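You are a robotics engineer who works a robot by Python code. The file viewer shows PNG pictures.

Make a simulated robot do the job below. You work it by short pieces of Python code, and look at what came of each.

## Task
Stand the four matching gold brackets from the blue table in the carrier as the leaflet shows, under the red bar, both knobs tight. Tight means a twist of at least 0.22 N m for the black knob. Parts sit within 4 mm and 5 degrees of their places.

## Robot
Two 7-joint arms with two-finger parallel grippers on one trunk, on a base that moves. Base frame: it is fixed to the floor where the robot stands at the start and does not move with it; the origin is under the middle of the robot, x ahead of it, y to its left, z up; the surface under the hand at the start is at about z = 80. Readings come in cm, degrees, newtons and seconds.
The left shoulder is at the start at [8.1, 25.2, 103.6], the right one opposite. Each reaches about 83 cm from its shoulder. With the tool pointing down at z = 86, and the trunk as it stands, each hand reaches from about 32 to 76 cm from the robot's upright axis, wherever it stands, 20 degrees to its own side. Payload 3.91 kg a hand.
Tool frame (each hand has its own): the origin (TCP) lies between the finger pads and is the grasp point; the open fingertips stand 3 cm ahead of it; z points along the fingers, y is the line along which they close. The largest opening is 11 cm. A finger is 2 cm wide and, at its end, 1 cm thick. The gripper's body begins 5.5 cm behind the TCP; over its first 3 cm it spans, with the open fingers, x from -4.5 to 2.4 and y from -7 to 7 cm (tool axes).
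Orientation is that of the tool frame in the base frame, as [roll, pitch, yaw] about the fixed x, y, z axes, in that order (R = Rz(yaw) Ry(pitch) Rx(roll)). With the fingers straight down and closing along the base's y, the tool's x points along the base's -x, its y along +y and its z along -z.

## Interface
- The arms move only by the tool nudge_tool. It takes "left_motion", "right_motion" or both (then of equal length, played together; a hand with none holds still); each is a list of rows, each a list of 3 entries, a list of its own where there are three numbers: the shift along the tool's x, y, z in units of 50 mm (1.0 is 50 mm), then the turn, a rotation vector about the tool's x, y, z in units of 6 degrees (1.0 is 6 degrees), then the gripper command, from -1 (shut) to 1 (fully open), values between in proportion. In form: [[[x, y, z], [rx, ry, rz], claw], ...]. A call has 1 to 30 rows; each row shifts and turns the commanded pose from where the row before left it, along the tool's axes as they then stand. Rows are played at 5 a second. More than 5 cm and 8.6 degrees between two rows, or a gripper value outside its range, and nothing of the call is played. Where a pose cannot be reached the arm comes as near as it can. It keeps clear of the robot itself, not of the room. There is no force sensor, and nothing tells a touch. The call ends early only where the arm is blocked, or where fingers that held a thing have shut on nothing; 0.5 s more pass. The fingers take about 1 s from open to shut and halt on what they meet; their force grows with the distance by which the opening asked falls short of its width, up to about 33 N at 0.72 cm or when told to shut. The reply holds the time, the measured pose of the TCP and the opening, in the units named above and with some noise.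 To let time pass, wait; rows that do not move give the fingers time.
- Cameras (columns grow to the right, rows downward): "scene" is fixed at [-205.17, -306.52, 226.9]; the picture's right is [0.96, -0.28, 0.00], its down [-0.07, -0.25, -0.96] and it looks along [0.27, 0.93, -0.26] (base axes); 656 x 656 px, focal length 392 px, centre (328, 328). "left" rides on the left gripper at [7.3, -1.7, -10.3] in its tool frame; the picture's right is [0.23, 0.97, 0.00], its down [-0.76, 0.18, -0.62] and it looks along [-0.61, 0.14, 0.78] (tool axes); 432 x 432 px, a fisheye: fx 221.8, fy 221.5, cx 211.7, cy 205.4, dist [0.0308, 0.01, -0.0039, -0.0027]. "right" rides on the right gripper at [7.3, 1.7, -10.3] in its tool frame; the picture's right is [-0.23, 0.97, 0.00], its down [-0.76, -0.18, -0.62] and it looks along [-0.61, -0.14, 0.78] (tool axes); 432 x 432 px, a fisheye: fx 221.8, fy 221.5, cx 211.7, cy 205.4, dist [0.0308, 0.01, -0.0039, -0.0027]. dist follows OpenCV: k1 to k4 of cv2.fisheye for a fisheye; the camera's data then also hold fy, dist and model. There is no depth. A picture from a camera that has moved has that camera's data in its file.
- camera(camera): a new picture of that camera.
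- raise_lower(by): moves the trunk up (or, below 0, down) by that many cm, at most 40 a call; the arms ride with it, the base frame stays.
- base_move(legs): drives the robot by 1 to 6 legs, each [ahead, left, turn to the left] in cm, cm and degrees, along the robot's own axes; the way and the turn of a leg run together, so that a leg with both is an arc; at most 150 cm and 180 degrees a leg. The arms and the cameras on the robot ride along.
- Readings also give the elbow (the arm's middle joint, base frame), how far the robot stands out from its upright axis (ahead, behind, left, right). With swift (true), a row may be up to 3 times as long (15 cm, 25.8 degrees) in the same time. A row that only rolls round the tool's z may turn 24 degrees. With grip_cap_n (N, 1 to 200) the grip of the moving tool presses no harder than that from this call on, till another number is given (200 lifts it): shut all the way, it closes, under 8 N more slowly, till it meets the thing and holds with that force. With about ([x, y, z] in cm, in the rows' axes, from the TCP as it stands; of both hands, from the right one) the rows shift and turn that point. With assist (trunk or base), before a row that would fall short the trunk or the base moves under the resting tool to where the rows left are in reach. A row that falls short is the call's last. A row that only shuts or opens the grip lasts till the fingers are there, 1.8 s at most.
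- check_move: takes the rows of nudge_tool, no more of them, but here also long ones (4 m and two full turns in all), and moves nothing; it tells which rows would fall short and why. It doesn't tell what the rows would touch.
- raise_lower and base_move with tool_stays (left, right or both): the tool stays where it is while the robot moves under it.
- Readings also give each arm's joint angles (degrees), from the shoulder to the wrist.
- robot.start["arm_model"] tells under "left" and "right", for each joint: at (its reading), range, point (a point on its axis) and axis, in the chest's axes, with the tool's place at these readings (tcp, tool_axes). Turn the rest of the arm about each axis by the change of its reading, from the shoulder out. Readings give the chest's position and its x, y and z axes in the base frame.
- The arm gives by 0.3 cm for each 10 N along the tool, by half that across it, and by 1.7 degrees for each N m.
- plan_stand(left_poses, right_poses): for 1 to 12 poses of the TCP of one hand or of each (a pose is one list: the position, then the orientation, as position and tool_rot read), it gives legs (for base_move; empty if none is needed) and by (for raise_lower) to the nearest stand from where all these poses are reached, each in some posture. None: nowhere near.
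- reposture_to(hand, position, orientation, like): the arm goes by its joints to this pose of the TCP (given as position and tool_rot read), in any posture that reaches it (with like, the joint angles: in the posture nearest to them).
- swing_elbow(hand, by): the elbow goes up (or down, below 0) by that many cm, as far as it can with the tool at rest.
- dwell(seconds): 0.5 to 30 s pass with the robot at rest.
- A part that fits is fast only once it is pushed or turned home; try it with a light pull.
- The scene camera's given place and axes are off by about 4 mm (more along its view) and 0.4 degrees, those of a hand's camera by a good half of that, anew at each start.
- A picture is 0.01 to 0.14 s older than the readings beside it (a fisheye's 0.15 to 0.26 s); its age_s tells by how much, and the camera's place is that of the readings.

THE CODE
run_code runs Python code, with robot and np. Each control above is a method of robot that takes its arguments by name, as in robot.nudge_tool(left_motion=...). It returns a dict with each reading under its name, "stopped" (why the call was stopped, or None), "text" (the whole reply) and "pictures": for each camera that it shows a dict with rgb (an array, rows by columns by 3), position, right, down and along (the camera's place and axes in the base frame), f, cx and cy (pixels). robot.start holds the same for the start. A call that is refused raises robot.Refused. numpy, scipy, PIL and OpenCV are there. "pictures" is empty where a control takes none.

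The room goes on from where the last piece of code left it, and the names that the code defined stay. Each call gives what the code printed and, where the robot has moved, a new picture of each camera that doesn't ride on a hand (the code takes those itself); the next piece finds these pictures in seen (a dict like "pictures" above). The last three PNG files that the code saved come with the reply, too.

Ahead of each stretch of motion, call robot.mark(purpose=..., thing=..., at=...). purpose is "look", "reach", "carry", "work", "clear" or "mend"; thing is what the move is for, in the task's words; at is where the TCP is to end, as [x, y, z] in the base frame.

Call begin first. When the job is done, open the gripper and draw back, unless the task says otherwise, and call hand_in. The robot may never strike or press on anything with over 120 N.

Request:
begin()

```text
The code runs in /workdir/runs/start0.
time: 0.0
left_position: [42.81, 5.95, 109.97]
left_tool_rot: [179.9, 0.1, 179.9]
left_grip_width: 11.0
left_joint angles: [142.1, 18.2, -67.0, 96.4, -67.4, 115.2, -93.1]
left_elbow: [38.76, 33.15, 114.8]
right_position: [41.59, -27.6, 113.98]
right_tool_rot: [179.9, 0.1, 180.0]
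right_grip_width: 11.02
right_joint angles: [17.6, 137.6, 44.7, 102.9, 138.8, -95.3, 41.3]
right_elbow: [17.43, -46.01, 127.94]
trunk travel left (down, up): [-29.7, 21.8]
robot x, y, heading: [-0.01, 0.04, -0.0]
stands out: [48.1, 31.6, 40.0, 54.2]
chest position: [6.48, 0.01, 104.63]
chest axes: [[0.8311, 0.0, -0.5561], [0.0, 1.0, 0.0], [0.5561, 0.0, 0.8311]]
at 0 s; pictures: scene
```

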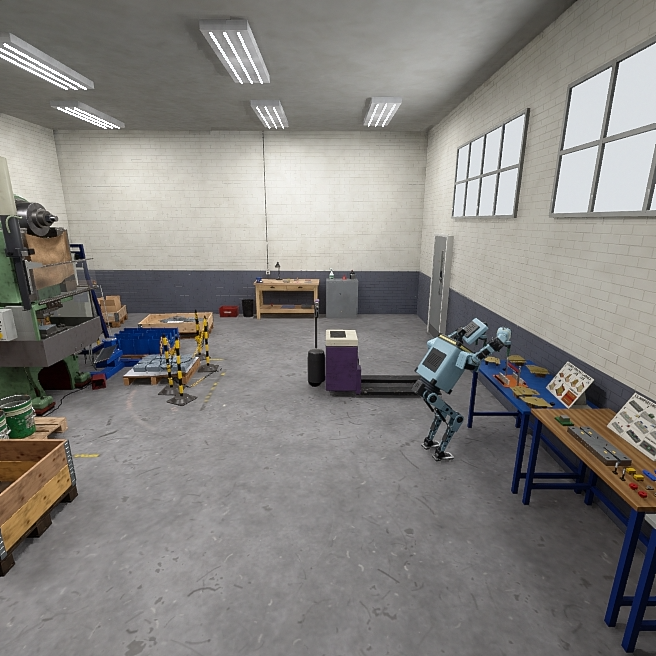

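```python
from PIL import Image
import cv2, json
print(robot.start.keys())
for k,v in robot.start.items():
    if k not in('pictures','text'): print(k,v)
def cam(n,save=None,scale=2):
    r=robot.camera(camera=n)
    p=r['pictures'][n]
    im=Image.fromarray(p['rgb'])
    if save: im.resize((im.width*scale,im.height*scale),Image.LANCZOS).save(save)
    return p
L0=cam('left','l0.png');R0=cam('right','r0.png');S0=cam('scene')
Image.fromarray(S0['rgb']).crop((440,300,656,480)).resize((1296,1080),Image.LANCZOS).save('s0.png')
print({k:v for k,v in L0.items() if k!='rgb'})
print({k:v for k,v in R0.items() if k!='rgb'})
```

```text
dict_keys(['stopped', 'text', 'time', 'left_position', 'left_tool_rot', 'left_grip_width', 'left_joint angles', 'left_elbow', 'right_position', 'right_tool_rot', 'right_grip_width', 'right_joint angles', 'right_elbow', 'trunk travel left (down, up)', 'robot x, y, heading', 'stands out', 'chest position', 'chest axes', 'pictures', 'arm_model'])
stopped None
time 0.0
left_position [42.81, 5.95, 109.97]
left_tool_rot [179.9, 0.1, 179.9]
left_grip_width 11.0
left_joint angles [142.1, 18.2, -67.0, 96.4, -67.4, 115.2, -93.1]
left_elbow [38.76, 33.15, 114.8]
right_position [41.59, -27.6, 113.98]
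right_tool_rot [179.9, 0.1, 180.0]
right_grip_width 11.02
right_joint angles [17.6, 137.6, 44.7, 102.9, 138.8, -95.3, 41.3]
right_elbow [17.43, -46.01, 127.94]
trunk travel left (down, up) [-29.7, 21.8]
robot x, y, heading [-0.01, 0.04, -0.0]
stands out [48.1, 31.6, 40.0, 54.2]
chest position [6.48, 0.01, 104.63]
chest axes [[0.8311, 0.0, -0.5561], [0.0, 1.0, 0.0], [0.5561, 0.0, 0.8311]]
arm_model {'left': {'at': [142.14, 18.22, -67.0, 96.4, -67.36, 115.16, -93.09], 'range': [[-66.0, 170.0], [-23.0, 147.0], [-147.0, 147.0], [2.0, 144.0], [-164.0, 164.0], [-115.0, 115.0], [-172.0, 172.0]], 'point': [[2.0, 18.2, 0.0], [2.0, 25.2, 0.0], [7.82, 28.32, 7.49], [21.01, 32.98, 26.36], [20.77, 24.74, 32.49], [16.68, 5.86, 40.44], [19.74, 5.86, 35.87]], 'axis': [[0.0, -1.0, 0.0], [-0.7895, 0.0, 0.6138], [-0.583, -0.3126, -0.7499], [0.8017, -0.3712, -0.4685], [0.1961, 0.9038, -0.3805], [0.8298, 0.0538, 0.5555], [-0.5563, 0.0001, 0.831]], 'slides': [False, False, False, False, False, False, False], 'tcp': [27.25, 5.86, 24.65], 'tool_axes': [[-0.831, 0.0001, -0.5563], [0.0002, 1.0, 0.0], [0.5563, -0.0001, -0.831]]}, 'right': {'at': [17.57, 137.64, 44.68, 102.87, 138.75, -95.26, 41.26], 'range': [[-66.0, 170.0], [-23.0, 147.0], [-147.0, 147.0], [2.0, 144.0], [-164.0, 164.0], [-115.0, 115.0], [-172.0, 172.0]], 'point': [[2.0, -18.2, 0.0], [2.0, -25.2, 0.0], [-0.23, -31.93, 7.03], [-3.82, -46.06, 25.44], [1.5, -41.23, 32.79], [13.43, -27.52, 43.08], [16.49, -27.52, 38.51]], 'axis': [[0.0, -1.0, 0.0], [-0.9533, 0.0, -0.3019], [-0.2231, -0.6738, 0.7045], [-0.815, 0.5254, 0.2445], [0.5711, 0.6566, 0.4926], [0.5479, -0.7518, 0.3669], [0.5563, -0.0001, -0.831]], 'slides': [False, False, False, False, False, False, False], 'tcp': [24.0, -27.52, 27.29], 'tool_axes': [[-0.831, 0.0, -0.5563], [0.0001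, 1.0, 0.0], [0.5563, -0.0001, -0.831]]}}
{'position': array([ 35.46,   3.98, 120.45]), 'right': array([-0.2288,  0.9735, -0.0013]), 'down': array([0.7611, 0.1797, 0.6233]), 'along': array([ 0.6069,  0.1416, -0.782 ]), 'f': 221.8, 'cx': 211.7, 'cy': 205.4, 'fy': 221.5, 'dist': array([ 0.0308,  0.01  , -0.0039, -0.0027]), 'model': 'fisheye', 'age_s': 0.239}
{'position': array([ 34.12, -25.76, 124.23]), 'right': array([0.2278, 0.9737, 0.0011]), 'down': array([ 0.7599, -0.1786,  0.625 ]), 'along': array([ 0.6088, -0.1416, -0.7806]), 'f': 221.8, 'cx': 211.7, 'cy': 205.4, 'fy': 221.5, 'dist': array([ 0.0308,  0.01  , -0.0039, -0.0027]), 'model': 'fisheye', 'age_s': 0.24}
at 0 s; pictures: l0.png, r0.png, s0.png
```

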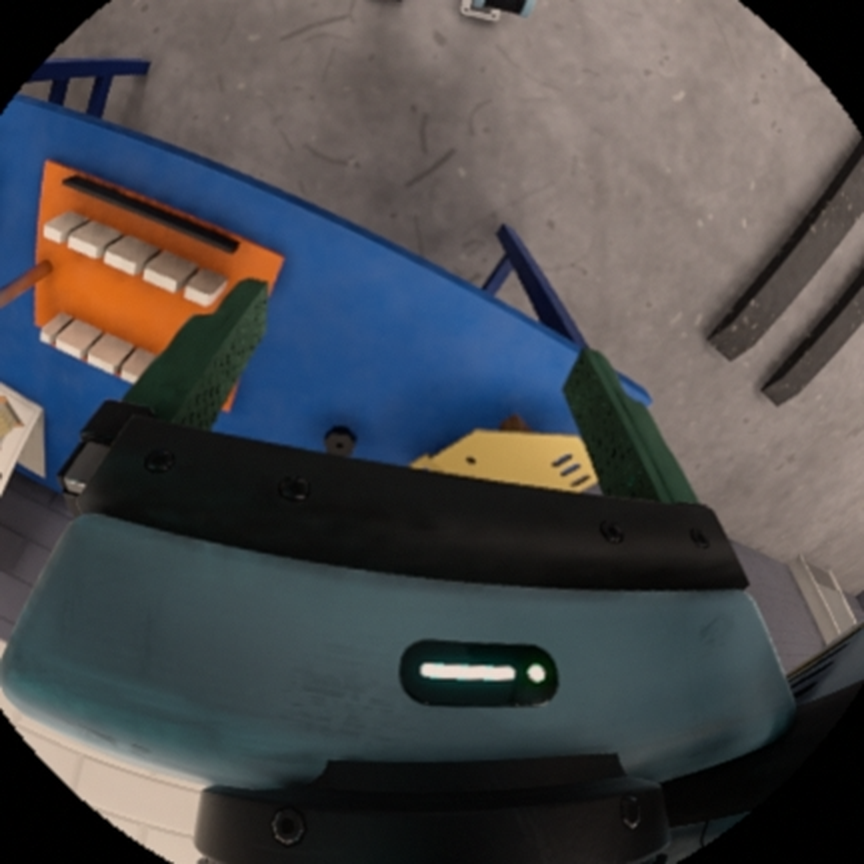

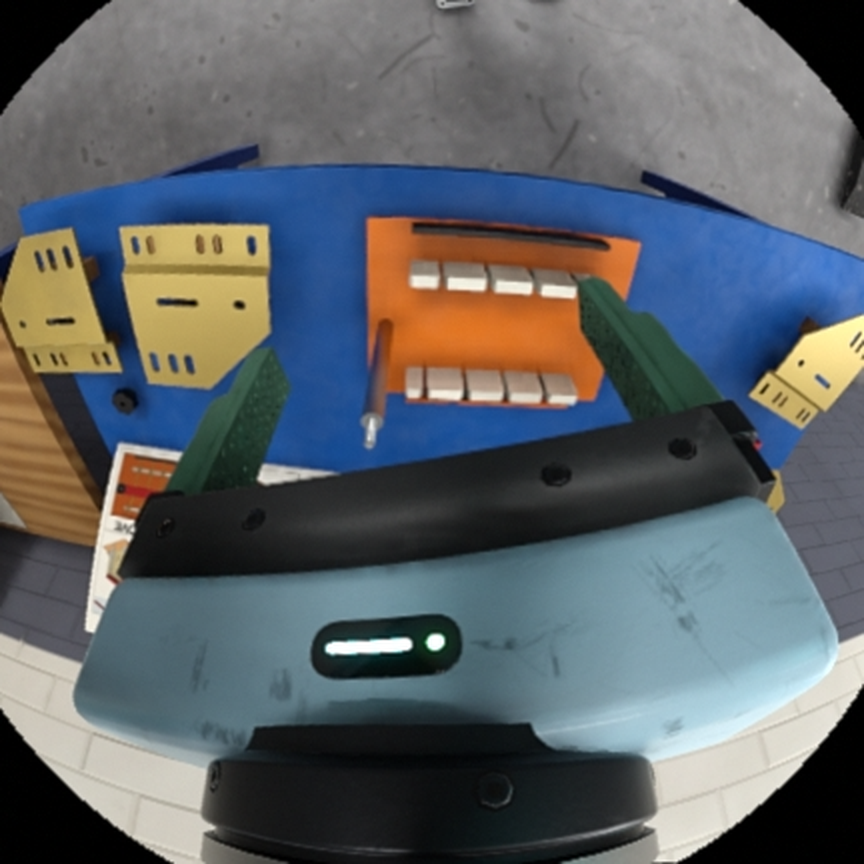

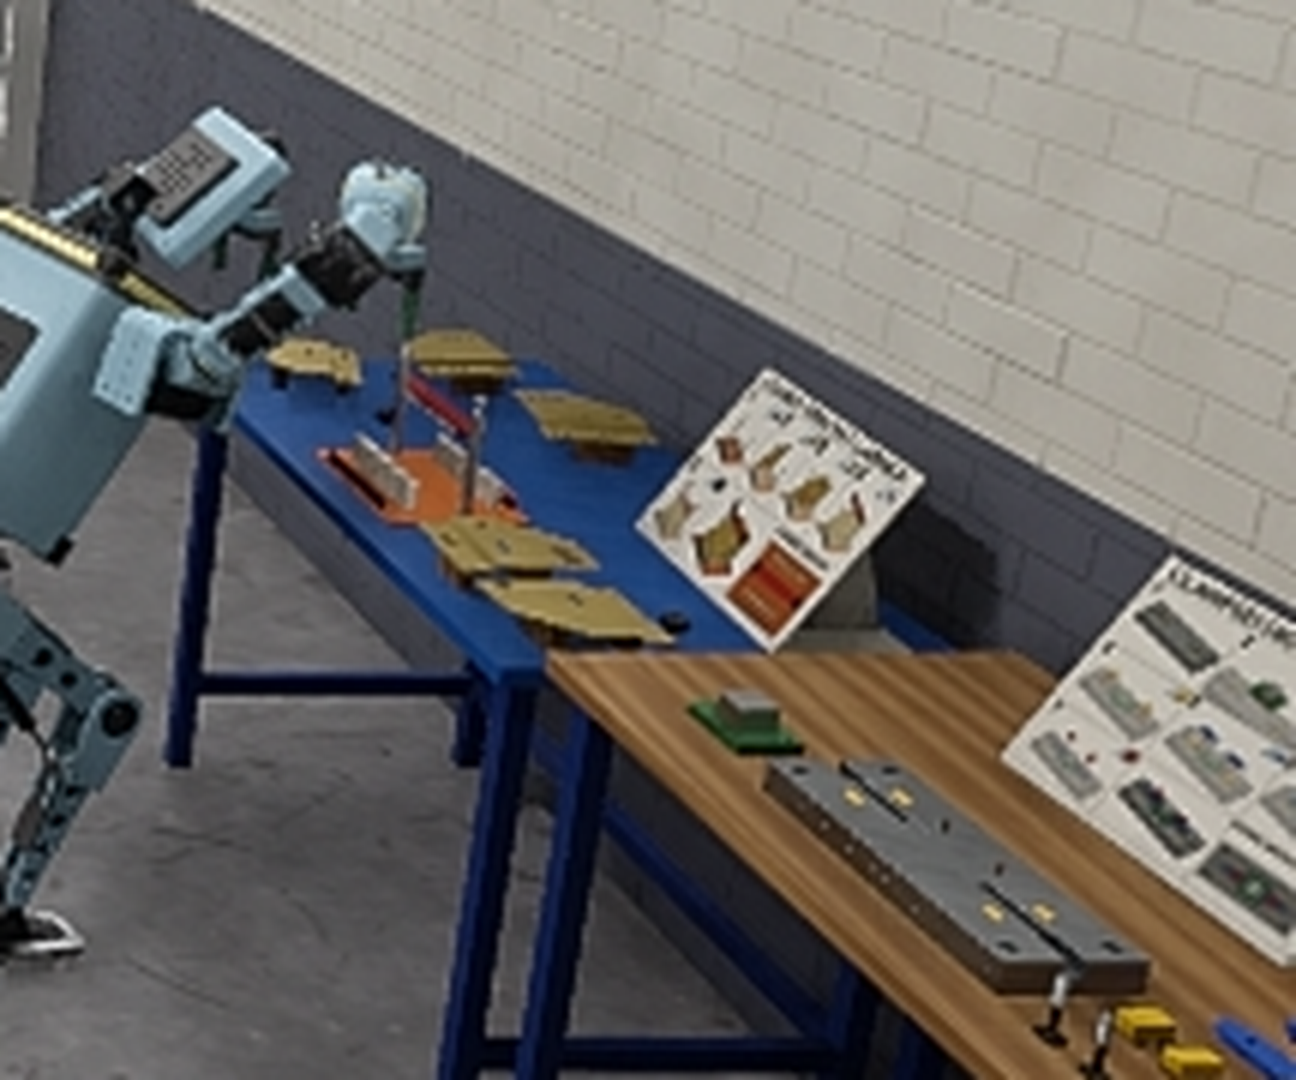

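```python
from scipy.spatial.transform import Rotation as Rot
np.set_printoptions(precision=2,suppress=True,linewidth=160)
def ray(p,u,v):
    u=np.asarray(u,float);v=np.asarray(v,float)
    x=(u-p['cx'])/p['f'];y=(v-p['cy'])/p.get('fy',p['f'])
    if p.get('model')=='fisheye':
        td=np.hypot(x,y);t=td.copy();k=p['dist']
        for i in range(12):
            t2=t*t
            f=t*(1+k[0]*t2+k[1]*t2**2+k[2]*t2**3+k[3]*t2**4)-td
            df=1+3*k[0]*t2+5*k[1]*t2**2+7*k[2]*t2**3+9*k[3]*t2**4
            t=t-f/df
        s=np.sin(t)/np.maximum(td,1e-9)
        d=np.stack([x*s,y*s,np.cos(t)],-1)
    else:
        d=np.stack([x,y,np.ones_like(x)],-1);d/=np.linalg.norm(d,axis=-1,keepdims=True)
    M=np.array([p['right'],p['down'],p['along']])
    return d@M
def proj(p,P):
    P=np.asarray(P,float)
    M=np.array([p['right'],p['down'],p['along']])
    c=(P-p['position'])@M.T
    if p.get('model')=='fisheye':
        r=np.hypot(c[...,0],c[...,1]);t=np.arctan2(r,c[...,2]);k=p['dist'];t=np.minimum(t,1.6);t2=t*t
        td=t*(1+k[0]*t2+k[1]*t2**2+k[2]*t2**3+k[3]*t2**4)
        s=td/np.maximum(r,1e-9)
        return np.stack([p['cx']+p['f']*c[...,0]*s,p['cy']+p['fy']*c[...,1]*s],-1)
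    return np.stack([p['cx']+p['f']*c[...,0]/c[...,2],p['cy']+p['f']*c[...,1]/c[...,2]],-1)
def onz(p,u,v,z):
    d=ray(p,u,v);t=(z-p['position'][2])/d[...,2]
    return p['position']+d*np.asarray(t)[...,None]
def tri(obs):
    A=np.zeros((3,3));b=np.zeros(3)
    for p,u,v in obs:
        d=ray(p,u,v);M=np.eye(3)-np.outer(d,d);A+=M;b+=M@p['position']
    X=np.linalg.solve(A,b)
    return X,[float(np.linalg.norm(proj(p,X)-[u,v])) for p,u,v in obs]
def topview(p,z,xr,yr,s=10,grid=5,save=None):
    # up = +x, left = +y
    H=int((xr[1]-xr[0])*s);W=int((yr[1]-yr[0])*s)
    X=xr[1]-np.arange(H)/s;Y=yr[1]-np.arange(W)/s
    XX,YY=np.meshgrid(X,Y,indexing='ij')
    uv=proj(p,np.stack([XX,YY,np.full_like(XX,z)],-1)).astype(np.float32)
    im=cv2.remap(p['rgb'],uv[...,0],uv[...,1],cv2.INTER_CUBIC)
    if grid:
        ov=im.copy()
        for x in np.arange(np.ceil(xr[0]/grid)*grid,xr[1],grid):
            r=int(round((xr[1]-x)*s));cv2.line(ov,(0,r),(W,r),(255,255,255),1)
        for y in np.arange(np.ceil(yr[0]/grid)*grid,yr[1],grid):
            c=int(round((yr[1]-y)*s));cv2.line(ov,(c,0),(c,H),(255,255,255),1)
        im=cv2.addWeighted(im,.75,ov,.25,0)
        for x in np.arange(np.ceil(xr[0]/grid)*grid,xr[1],grid):
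            r=int(round((xr[1]-x)*s));cv2.putText(im,'%g'%x,(2,r-2),0,.4,(0,255,0),1)
        for y in np.arange(np.ceil(yr[0]/grid)*grid,yr[1],grid):
            c=int(round((yr[1]-y)*s));cv2.putText(im,'%g'%y,(c+2,12),0,.4,(0,255,0),1)
    if save: Image.fromarray(im).save(save)
    return im
def crop(p,u0,v0,u1,v1,s=6,save=None,tick=10):
    W=int((u1-u0)*s);H=int((v1-v0)*s)
    uu,vv=np.meshgrid(u0+np.arange(W)/s,v0+np.arange(H)/s)
    im=cv2.remap(p['rgb'],uu.astype(np.float32),vv.astype(np.float32),cv2.INTER_CUBIC)
    if tick:
        for u in range(int(np.ceil(u0/tick)*tick),int(u1),tick):
            c=int((u-u0)*s);cv2.line(im,(c,0),(c,8),(0,255,0),1);cv2.putText(im,str(u),(c+2,20),0,.4,(0,255,0),1)
            for v in range(int(np.ceil(v0/tick)*tick),int(v1),tick):
                cv2.circle(im,(c,int((v-v0)*s)),1,(0,255,0),-1)
        for v in range(int(np.ceil(v0/tick)*tick),int(v1),tick):
            r=int((v-v0)*s);cv2.line(im,(0,r),(8,r),(0,255,0),1);cv2.putText(im,str(v),(10,r+4),0,.4,(0,255,0),1)
    if save: Image.fromarray(im).save(save)
    return im
def camavg(n,k=6):
    ps=[robot.camera(camera=n)['pictures'][n] for i in range(k)]
    p=dict(ps[-1])
    p['rgb']=np.mean([q['rgb'].astype(float) for q in ps],0).round().astype(np.uint8)
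    for key in('position','right','down','along'): p[key]=np.mean([q[key] for q in ps],0)
    return p
topview(R0,80,(15,85),(-85,45),10,save='a.png')
topview(L0,80,(15,85),(-65,65),10,save='b.png')
S0=camavg('scene',8)
crop(S0,470,340,600,420,10,'c.png')
print(robot.camera(camera='scene')['text'])
```

```text
taken
at 0 s; pictures: a.png, b.png, c.png
```

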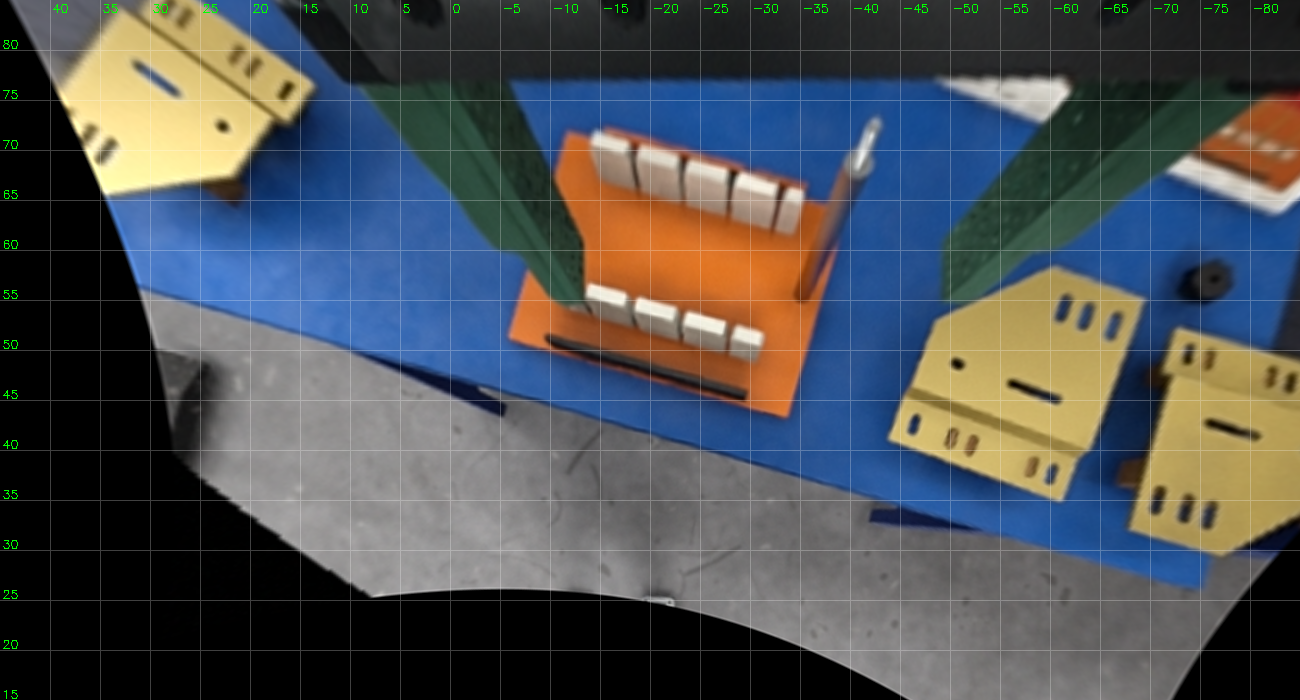

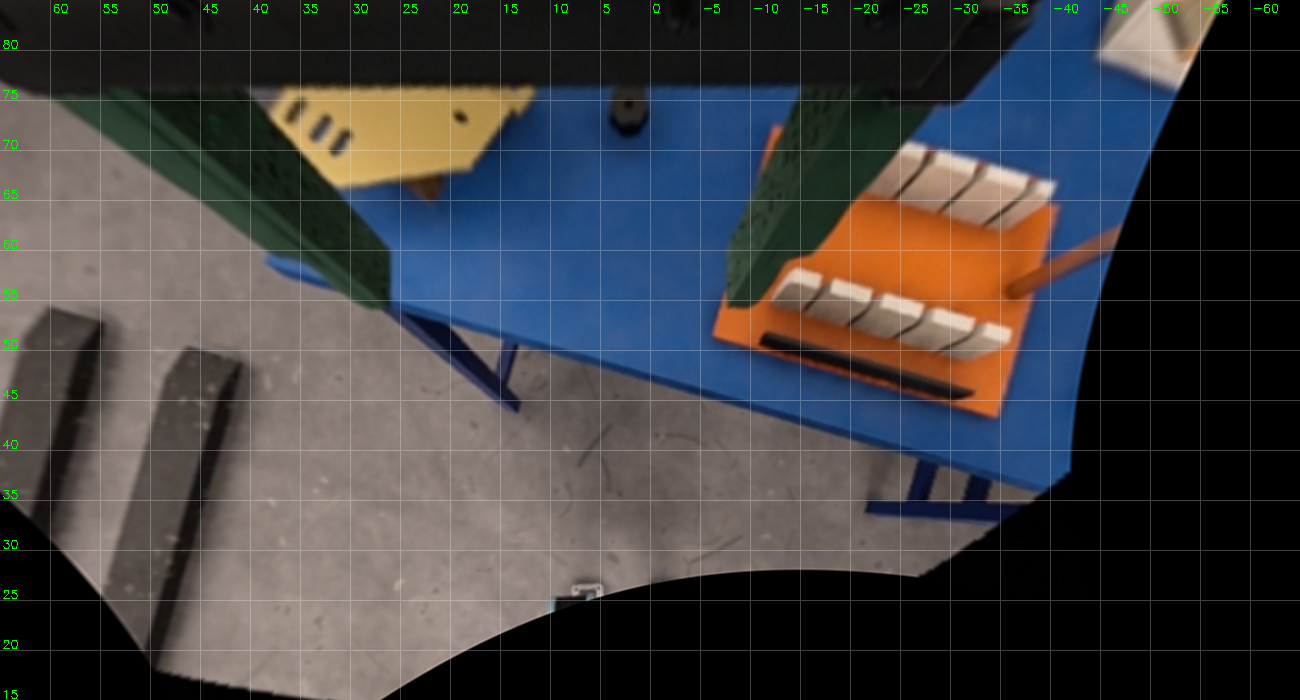

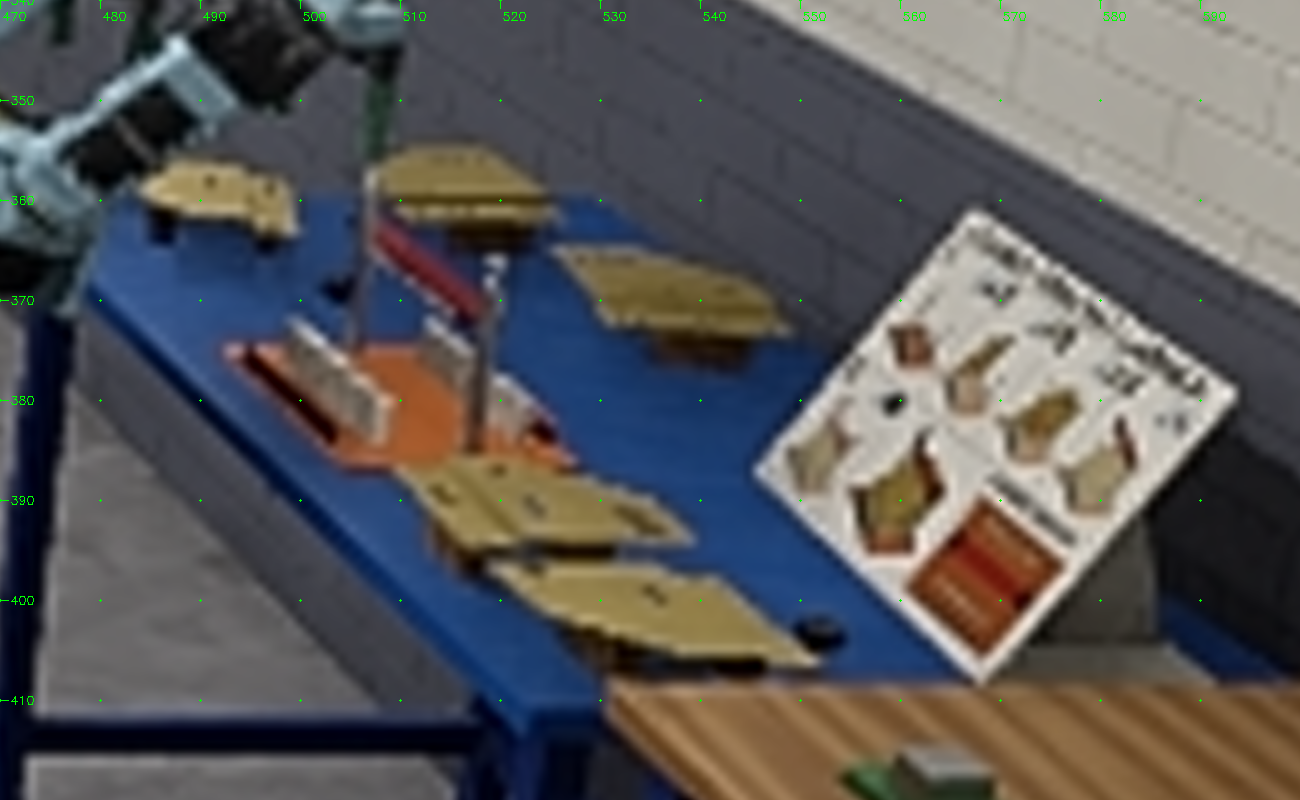

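```python
for n,uv,z in [('leaf bl',(545.5,387),80.5),('leaf br',(568,408.5),80.5),('leaf tl',(567,360.5),100),('leaf tr',(594,379),100),('leaf tl',(567,360.5),104),('leaf tr',(594,379),104),
   ('knobL',(504,369),81),('knobR',(552,403),81),('bar a',(507.5,363),82),('bar b',(518,371),82),('br1',(492,359),84),('br2',(516,358),84),('br3',(537,369),84),('br4',(524,390),84),('br5',(535,401),84),
   ('carrier nl',(492,375),81),('carrier nr',(503.5,386.5),81),('carrier fr',(527.5,386),81),('tab nr',(522,411),80),('tab fl',(530,359.5),80)]:
    print(n,onz(S0,*uv,z))
def RPY(r): return Rot.from_euler('xyz',r,degrees=True).as_matrix()
def toRPY(R): return Rot.from_matrix(R).as_euler('xyz',degrees=True)
def Rz(a): return Rot.from_euler('z',a,degrees=True).as_matrix()
def Ry(a): return Rot.from_euler('y',a,degrees=True).as_matrix()
def Rx(a): return Rot.from_euler('x',a,degrees=True).as_matrix()
ST=dict(robot.start)
GR={'left':1.0,'right':1.0}
def upd(r,show=True):
    for k,v in r.items():
        if k!='pictures': ST[k]=v
    if show: print(r['text'])
    return r
def pose(h): return np.array(ST[h+'_position'],float),RPY(ST[h+'_tool_rot'])
print(robot.check_move(right_motion=[[[0,0,1],[0,0,0],1]]))
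```

```text
leaf bl [ 79.41 -44.3   80.5 ]
leaf br [ 62.94 -83.95  80.5 ]
leaf tl [109.79 -35.38 100.  ]
leaf tr [ 93.31 -77.42 100.  ]
leaf tl [ 99.87 -43.93 104.  ]
leaf tr [ 83.9  -84.64 104.  ]
knobL [73.6   3.26 81.  ]
knobR [ 57.67 -73.09  81.  ]
bar a [87.44 14.72 82.  ]
bar b [81.31 -7.43 82.  ]
br1 [76.1  25.27 84.  ]
br2 [103.19  20.64  84.  ]
br3 [ 99.61 -12.43  84.  ]
br4 [ 49.36 -50.47  84.  ]
br5 [ 41.81 -70.98  84.  ]
carrier nl [50.95 -6.99 81.  ]
carrier nr [ 42.45 -33.46  81.  ]
carrier fr [ 64.37 -38.72  81.  ]
tab nr [ 24.74 -76.23  80.  ]
tab fl [123.05  21.39  80.  ]
{'stopped': None, 'text': 'every row is in reach', 'every row is in reach': '', 'pictures': {}}
at 0 s; pictures: scene
```

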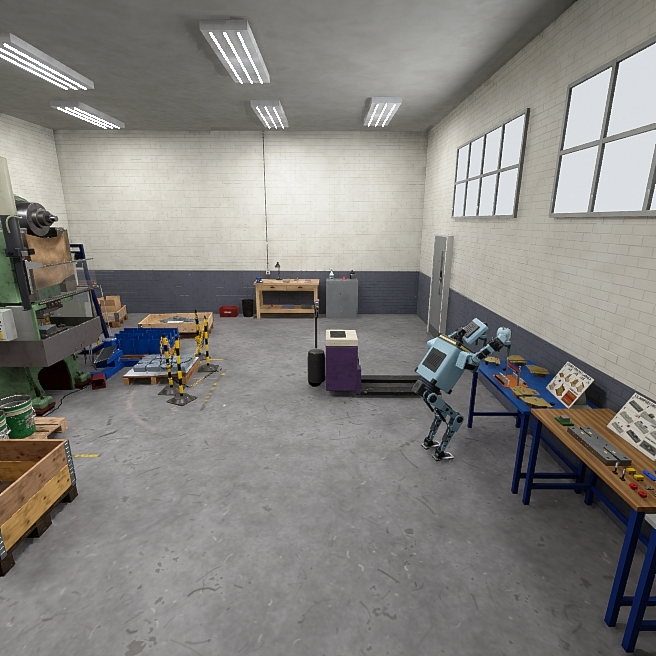

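```python
from scipy.spatial.transform import Slerp
from scipy.interpolate import CubicSpline, PchipInterpolator
CAMT={}
for h,p in(('left',L0),('right',R0)):
    P,R=np.array(robot.start[h+'_position']),RPY(robot.start[h+'_tool_rot'])
    CAMT[h]=(R.T@(p['position']-P),R.T@np.array([p['right'],p['down'],p['along']]).T)
    print(CAMT[h])
def unit(v): v=np.asarray(v,float);return v/np.linalg.norm(v)
def ang(A,B): return np.degrees(np.linalg.norm(Rot.from_matrix(A.T@B).as_rotvec()))
def claw(w): return float(np.clip(w/11*2-1,-1,1))
def path(start,wps,step=4.0,astep=7.0,n=None,blend=0,ease=True):
    """start/wps: (p,R); returns list of poses (without start); corners rounded by 'blend' (in row units)"""
    pts=[start]+list(wps)
    seg=[max(np.linalg.norm(b[0]-a[0])/step,ang(a[1],b[1])/astep,1e-4) for a,b in zip(pts[:-1],pts[1:])]
    T=np.r_[0,np.cumsum(seg)]
    sl=Slerp(T,Rot.from_matrix([q[1] for q in pts]));PP=np.array([q[0] for q in pts])
    if n is None: n=max(1,int(np.ceil(T[-1]+(1.0 if ease and T[-1]>1 else 0))))
    if ease and n>=3:
        w=np.ones(n);w[0]=w[-1]=.5
    else: w=np.ones(n)
    ts=np.minimum(np.cumsum(w)/w.sum()*T[-1],T[-1])
    out=[]
    for t in ts:
        b=min(blend,t,T[-1]-t)
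        tt=np.clip(np.linspace(t-b,t+b,15),0,T[-1])
        p=np.array([np.interp(tt,T,PP[:,i]).mean() for i in range(3)])
        out.append((p,sl(tt).mean().as_matrix()))
    return out
def torows(start,poses,g):
    p,R=start;rows=[]
    gs=g if hasattr(g,'__len__') else [g]*len(poses)
    for (q,Q),gg in zip(poses,gs):
        rows.append([(R.T@(q-p)/5).tolist(),(np.degrees(Rot.from_matrix(R.T@Q).as_rotvec())/6).tolist(),float(gg)])
        p,R=q,Q
    return rows
def lookpose(h,campos,target,upang=22,roll=0):
    d=unit(np.array(target,float)-campos)
    r=unit(np.cross([0,0,1],d))   # picture right = robot's left
    dn=np.cross(d,r)
    C=np.array([r,dn,d]).T@Rz(roll)@Rx(-upang)
    R=C@CAMT[h][1].T
    U,_,V=np.linalg.svd(R);R=U@V
    return np.array(campos,float)-R@CAMT[h][0],R
PR=lookpose('right',np.array([50,-54,111.]),[78,-67,93.6],24)
PL=lookpose('left',np.array([55,14,122.]),[88,8,82],20)
for h,P in(('right',PR),('left',PL)):
    print(h,P[0],toRPY(P[1]),P[1][:,2])
    ps=path(pose(h),[P]);print(len(ps))
    print(robot.check_move(**{h+'_motion':torows(pose(h),ps,1)})['text'])
```

```text
(array([  7.33,  -1.96, -10.5 ]), array([[ 0.23, -0.76, -0.61],
       [ 0.97,  0.18,  0.14],
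       [ 0.  , -0.62,  0.78]]))
(array([  7.45,   1.86, -10.26]), array([[-0.23, -0.76, -0.61],
       [ 0.97, -0.18, -0.14],
       [ 0.  , -0.62,  0.78]]))
right [ 61.49 -59.45 109.39] [-166.78   44.46  173.71] [ 0.65 -0.3  -0.69]
11
every row is in reach
left [ 65.78  12.29 115.02] [174.66  20.9  155.41] [ 0.36 -0.06 -0.93]
8
every row is in reach
at 0 s; pictures: scene
```

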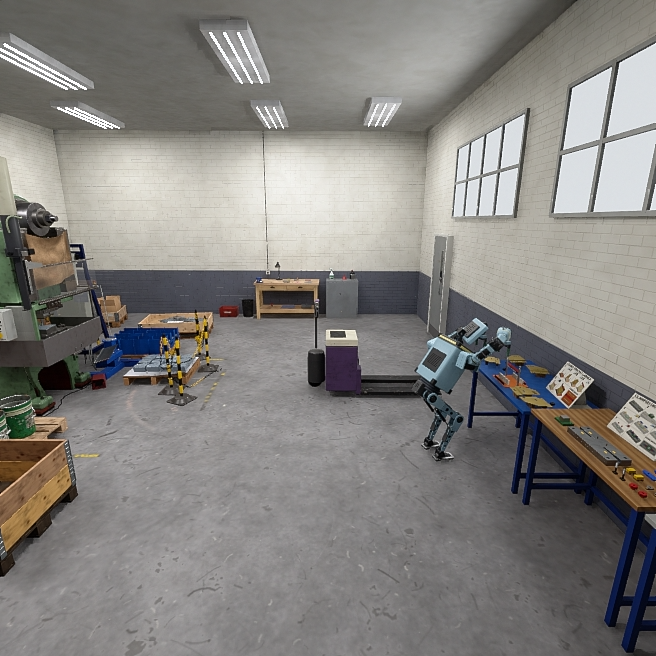

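```python
CAMT['left']=(np.array([7.3,-1.7,-10.3]),CAMT['left'][1]);CAMT['right']=(np.array([7.3,1.7,-10.3]),CAMT['right'][1])
robot.mark(purpose='look',thing='leaflet and gold brackets',at=PR[0].tolist())
r=upd(robot.nudge_tool(right_motion=torows(pose('right'),path(pose('right'),[PR],n=11),1),left_motion=torows(pose('left'),path(pose('left'),[PL],n=11),1)))
print(r['pictures'].keys())
R1=camavg('right');L1=camavg('left')
def pinview(p,target,fov=90,W=1100,H=900,up=(0,0,1),save=None):
    d=unit(np.array(target,float)-p['position']);r=unit(np.cross(d,up));dn=np.cross(d,r)
    f=W/2/np.tan(np.radians(fov/2))
    uu,vv=np.meshgrid((np.arange(W)-W/2)/f,(np.arange(H)-H/2)/f)
    P=p['position']+d+uu[...,None]*r+vv[...,None]*dn
    uv=proj(p,P).astype(np.float32)
    im=cv2.remap(p['rgb'],uv[...,0],uv[...,1],cv2.INTER_LANCZOS4)
    if save: Image.fromarray(im).save(save)
    return dict(rgb=im,position=p['position'],right=r,down=dn,along=d,f=f,cx=W/2,cy=H/2)
vR1=pinview(R1,[78,-67,93.6],80,1300,1000,save='a.png')
vL1=pinview(L1,[88,8,82],100,1300,1000,save='b.png')
```

```text
time: 2.7
left_position: [65.78, 12.03, 114.97]
left_tool_rot: [174.9, 20.6, 155.5]
left_grip_width: 11.0
left_joint angles: [149.4, 14.0, -80.4, 53.7, -89.8, 98.9, -162.5]
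left_elbow: [37.73, 30.44, 118.27]
right_position: [61.43, -59.43, 109.51]
right_tool_rot: [-166.9, 44.3, 173.7]
right_grip_width: 11.02
right_joint angles: [6.6, 119.6, 31.5, 78.3, 90.7, -56.6, 22.3]
right_elbow: [18.72, -53.49, 118.54]
left joints allow a turn about the tool's z of: [10.0, -330.0]
right joints allow a turn about the tool's z of: [150.0, -190.0]
trunk travel left (down, up): [-29.7, 21.8]
robot x, y, heading: [-0.01, 0.04, -0.0]
stands out: [70.1, 31.6, 37.7, 66.6]
chest position: [6.49, 0.0, 104.59]
chest axes: [[0.8309, 0.0001, -0.5565], [0.0, 1.0, 0.0001], [0.5565, -0.0001, 0.8309]]
dict_keys([])
at 3 s; pictures: scene, a.png, b.png
```

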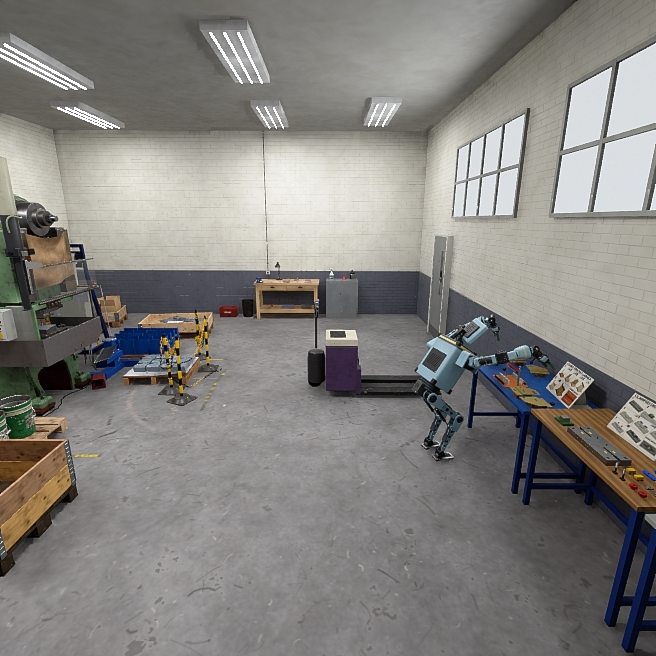

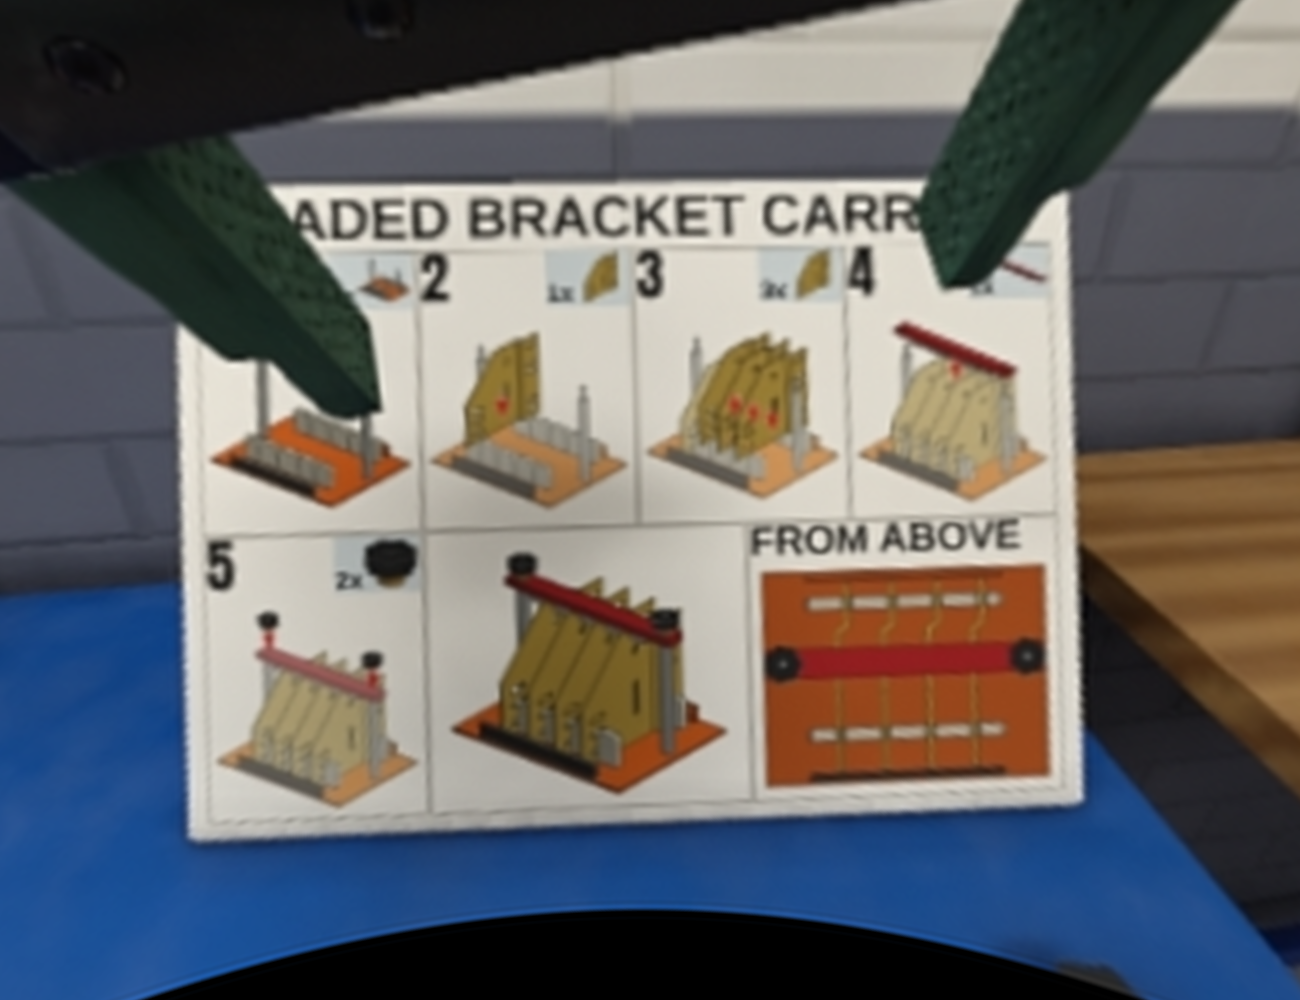

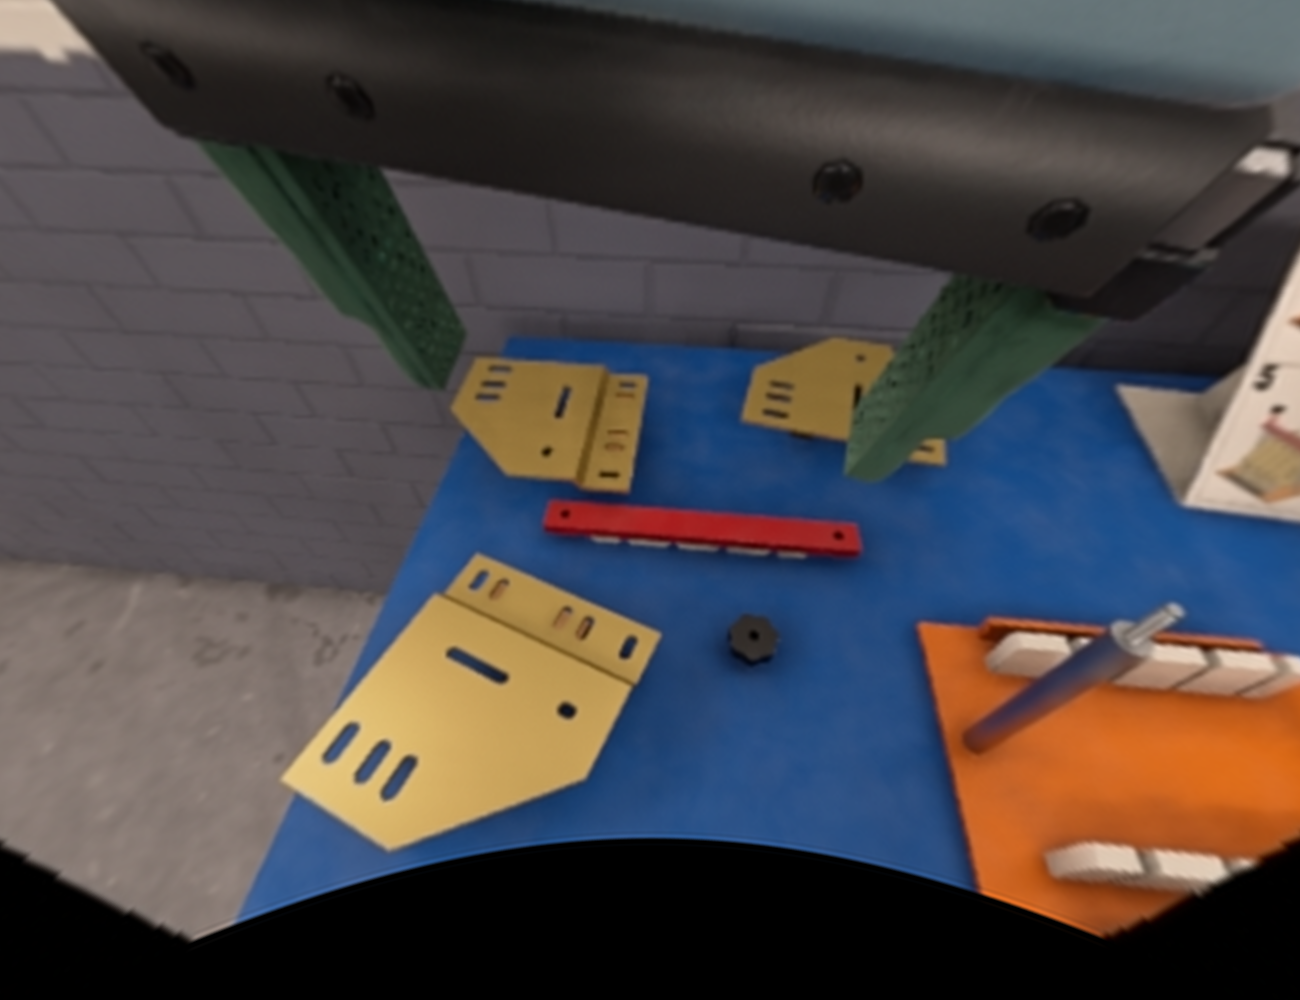

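```python
R1=camavg('right',12)
def zoom(p,v,u,w,fov,save,W=1200,H=800):
    return pinview(p,v['position']+ray(v,u,w),fov,W,H,save=save)
zoom(R1,vR1,750,660,46,'a.png',1400,750)
zoom(R1,vR1,740,390,46,'b.png',1400,750)
topview(L1,84,(55,120),(-40,50),14,save='c.png');
```

```text
at 3 s; pictures: a.png, b.png, c.png
```

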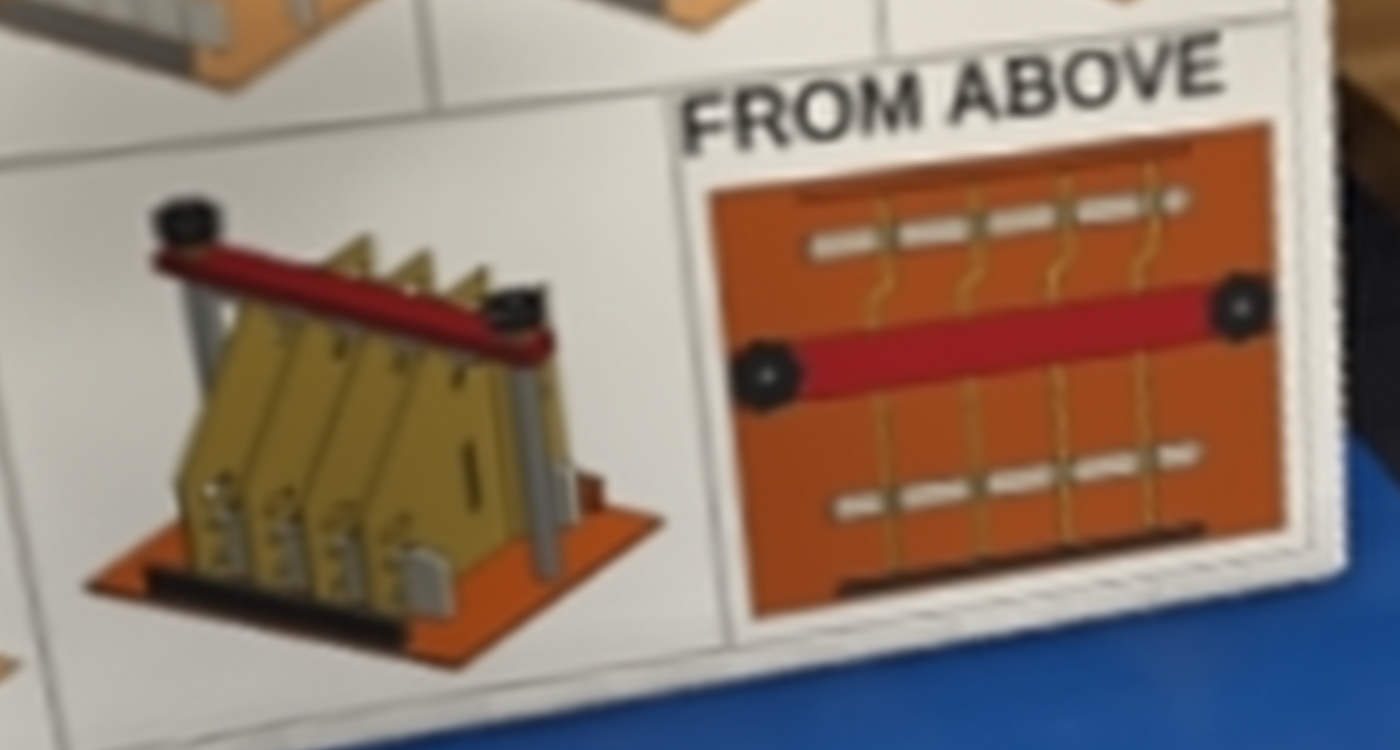

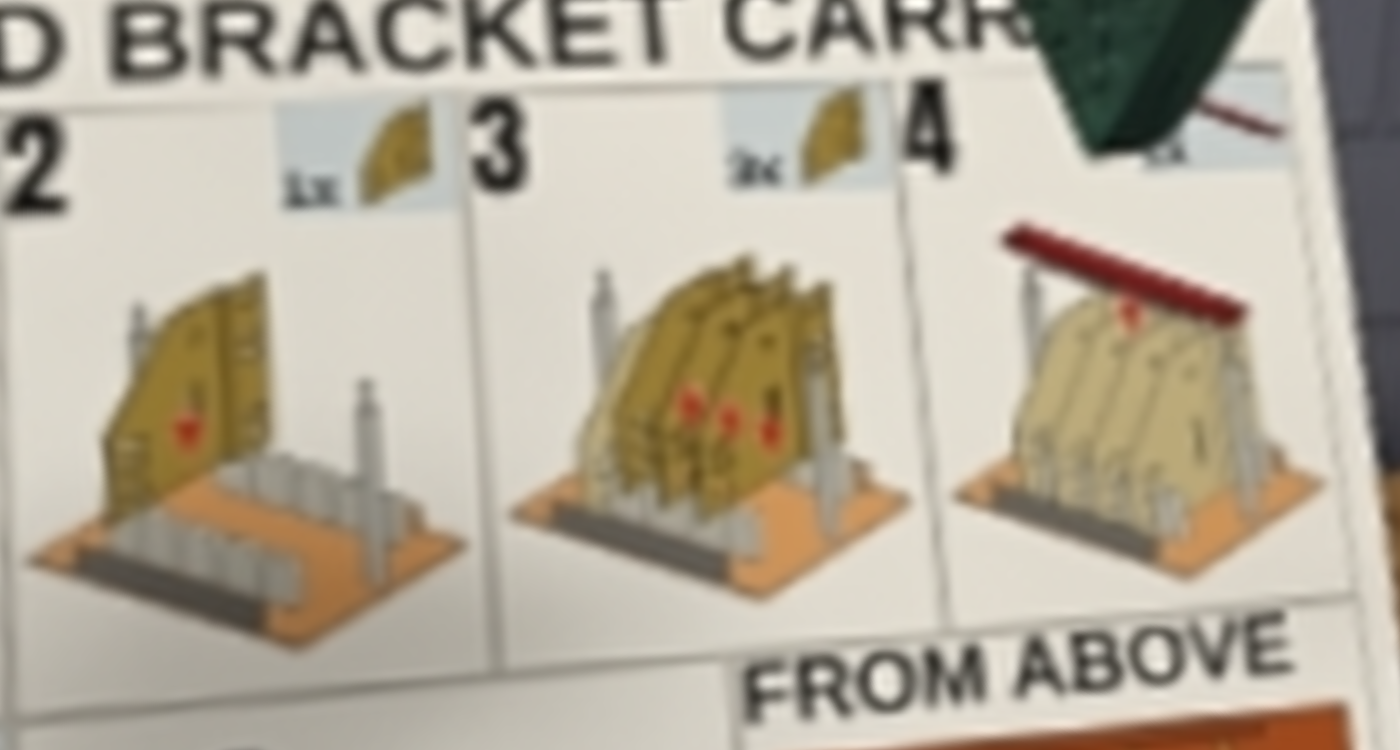

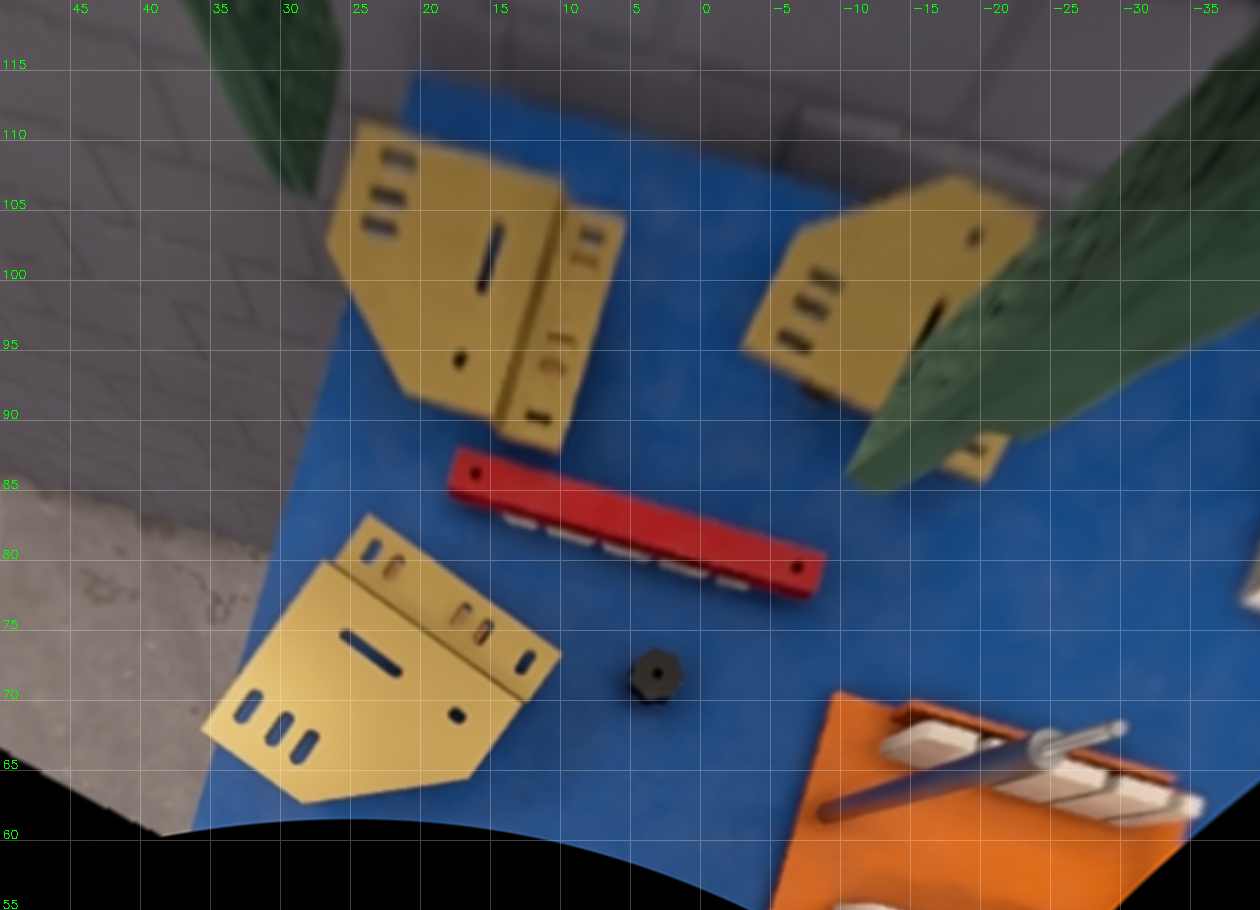

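```python
crop(R0,170,95,330,230,8,'a.png')
crop(L0,0,70,150,215,8,'b.png')
crop(R0,0,100,150,220,8,'c.png');
```

```text
at 3 s; pictures: a.png, b.png, c.png
```

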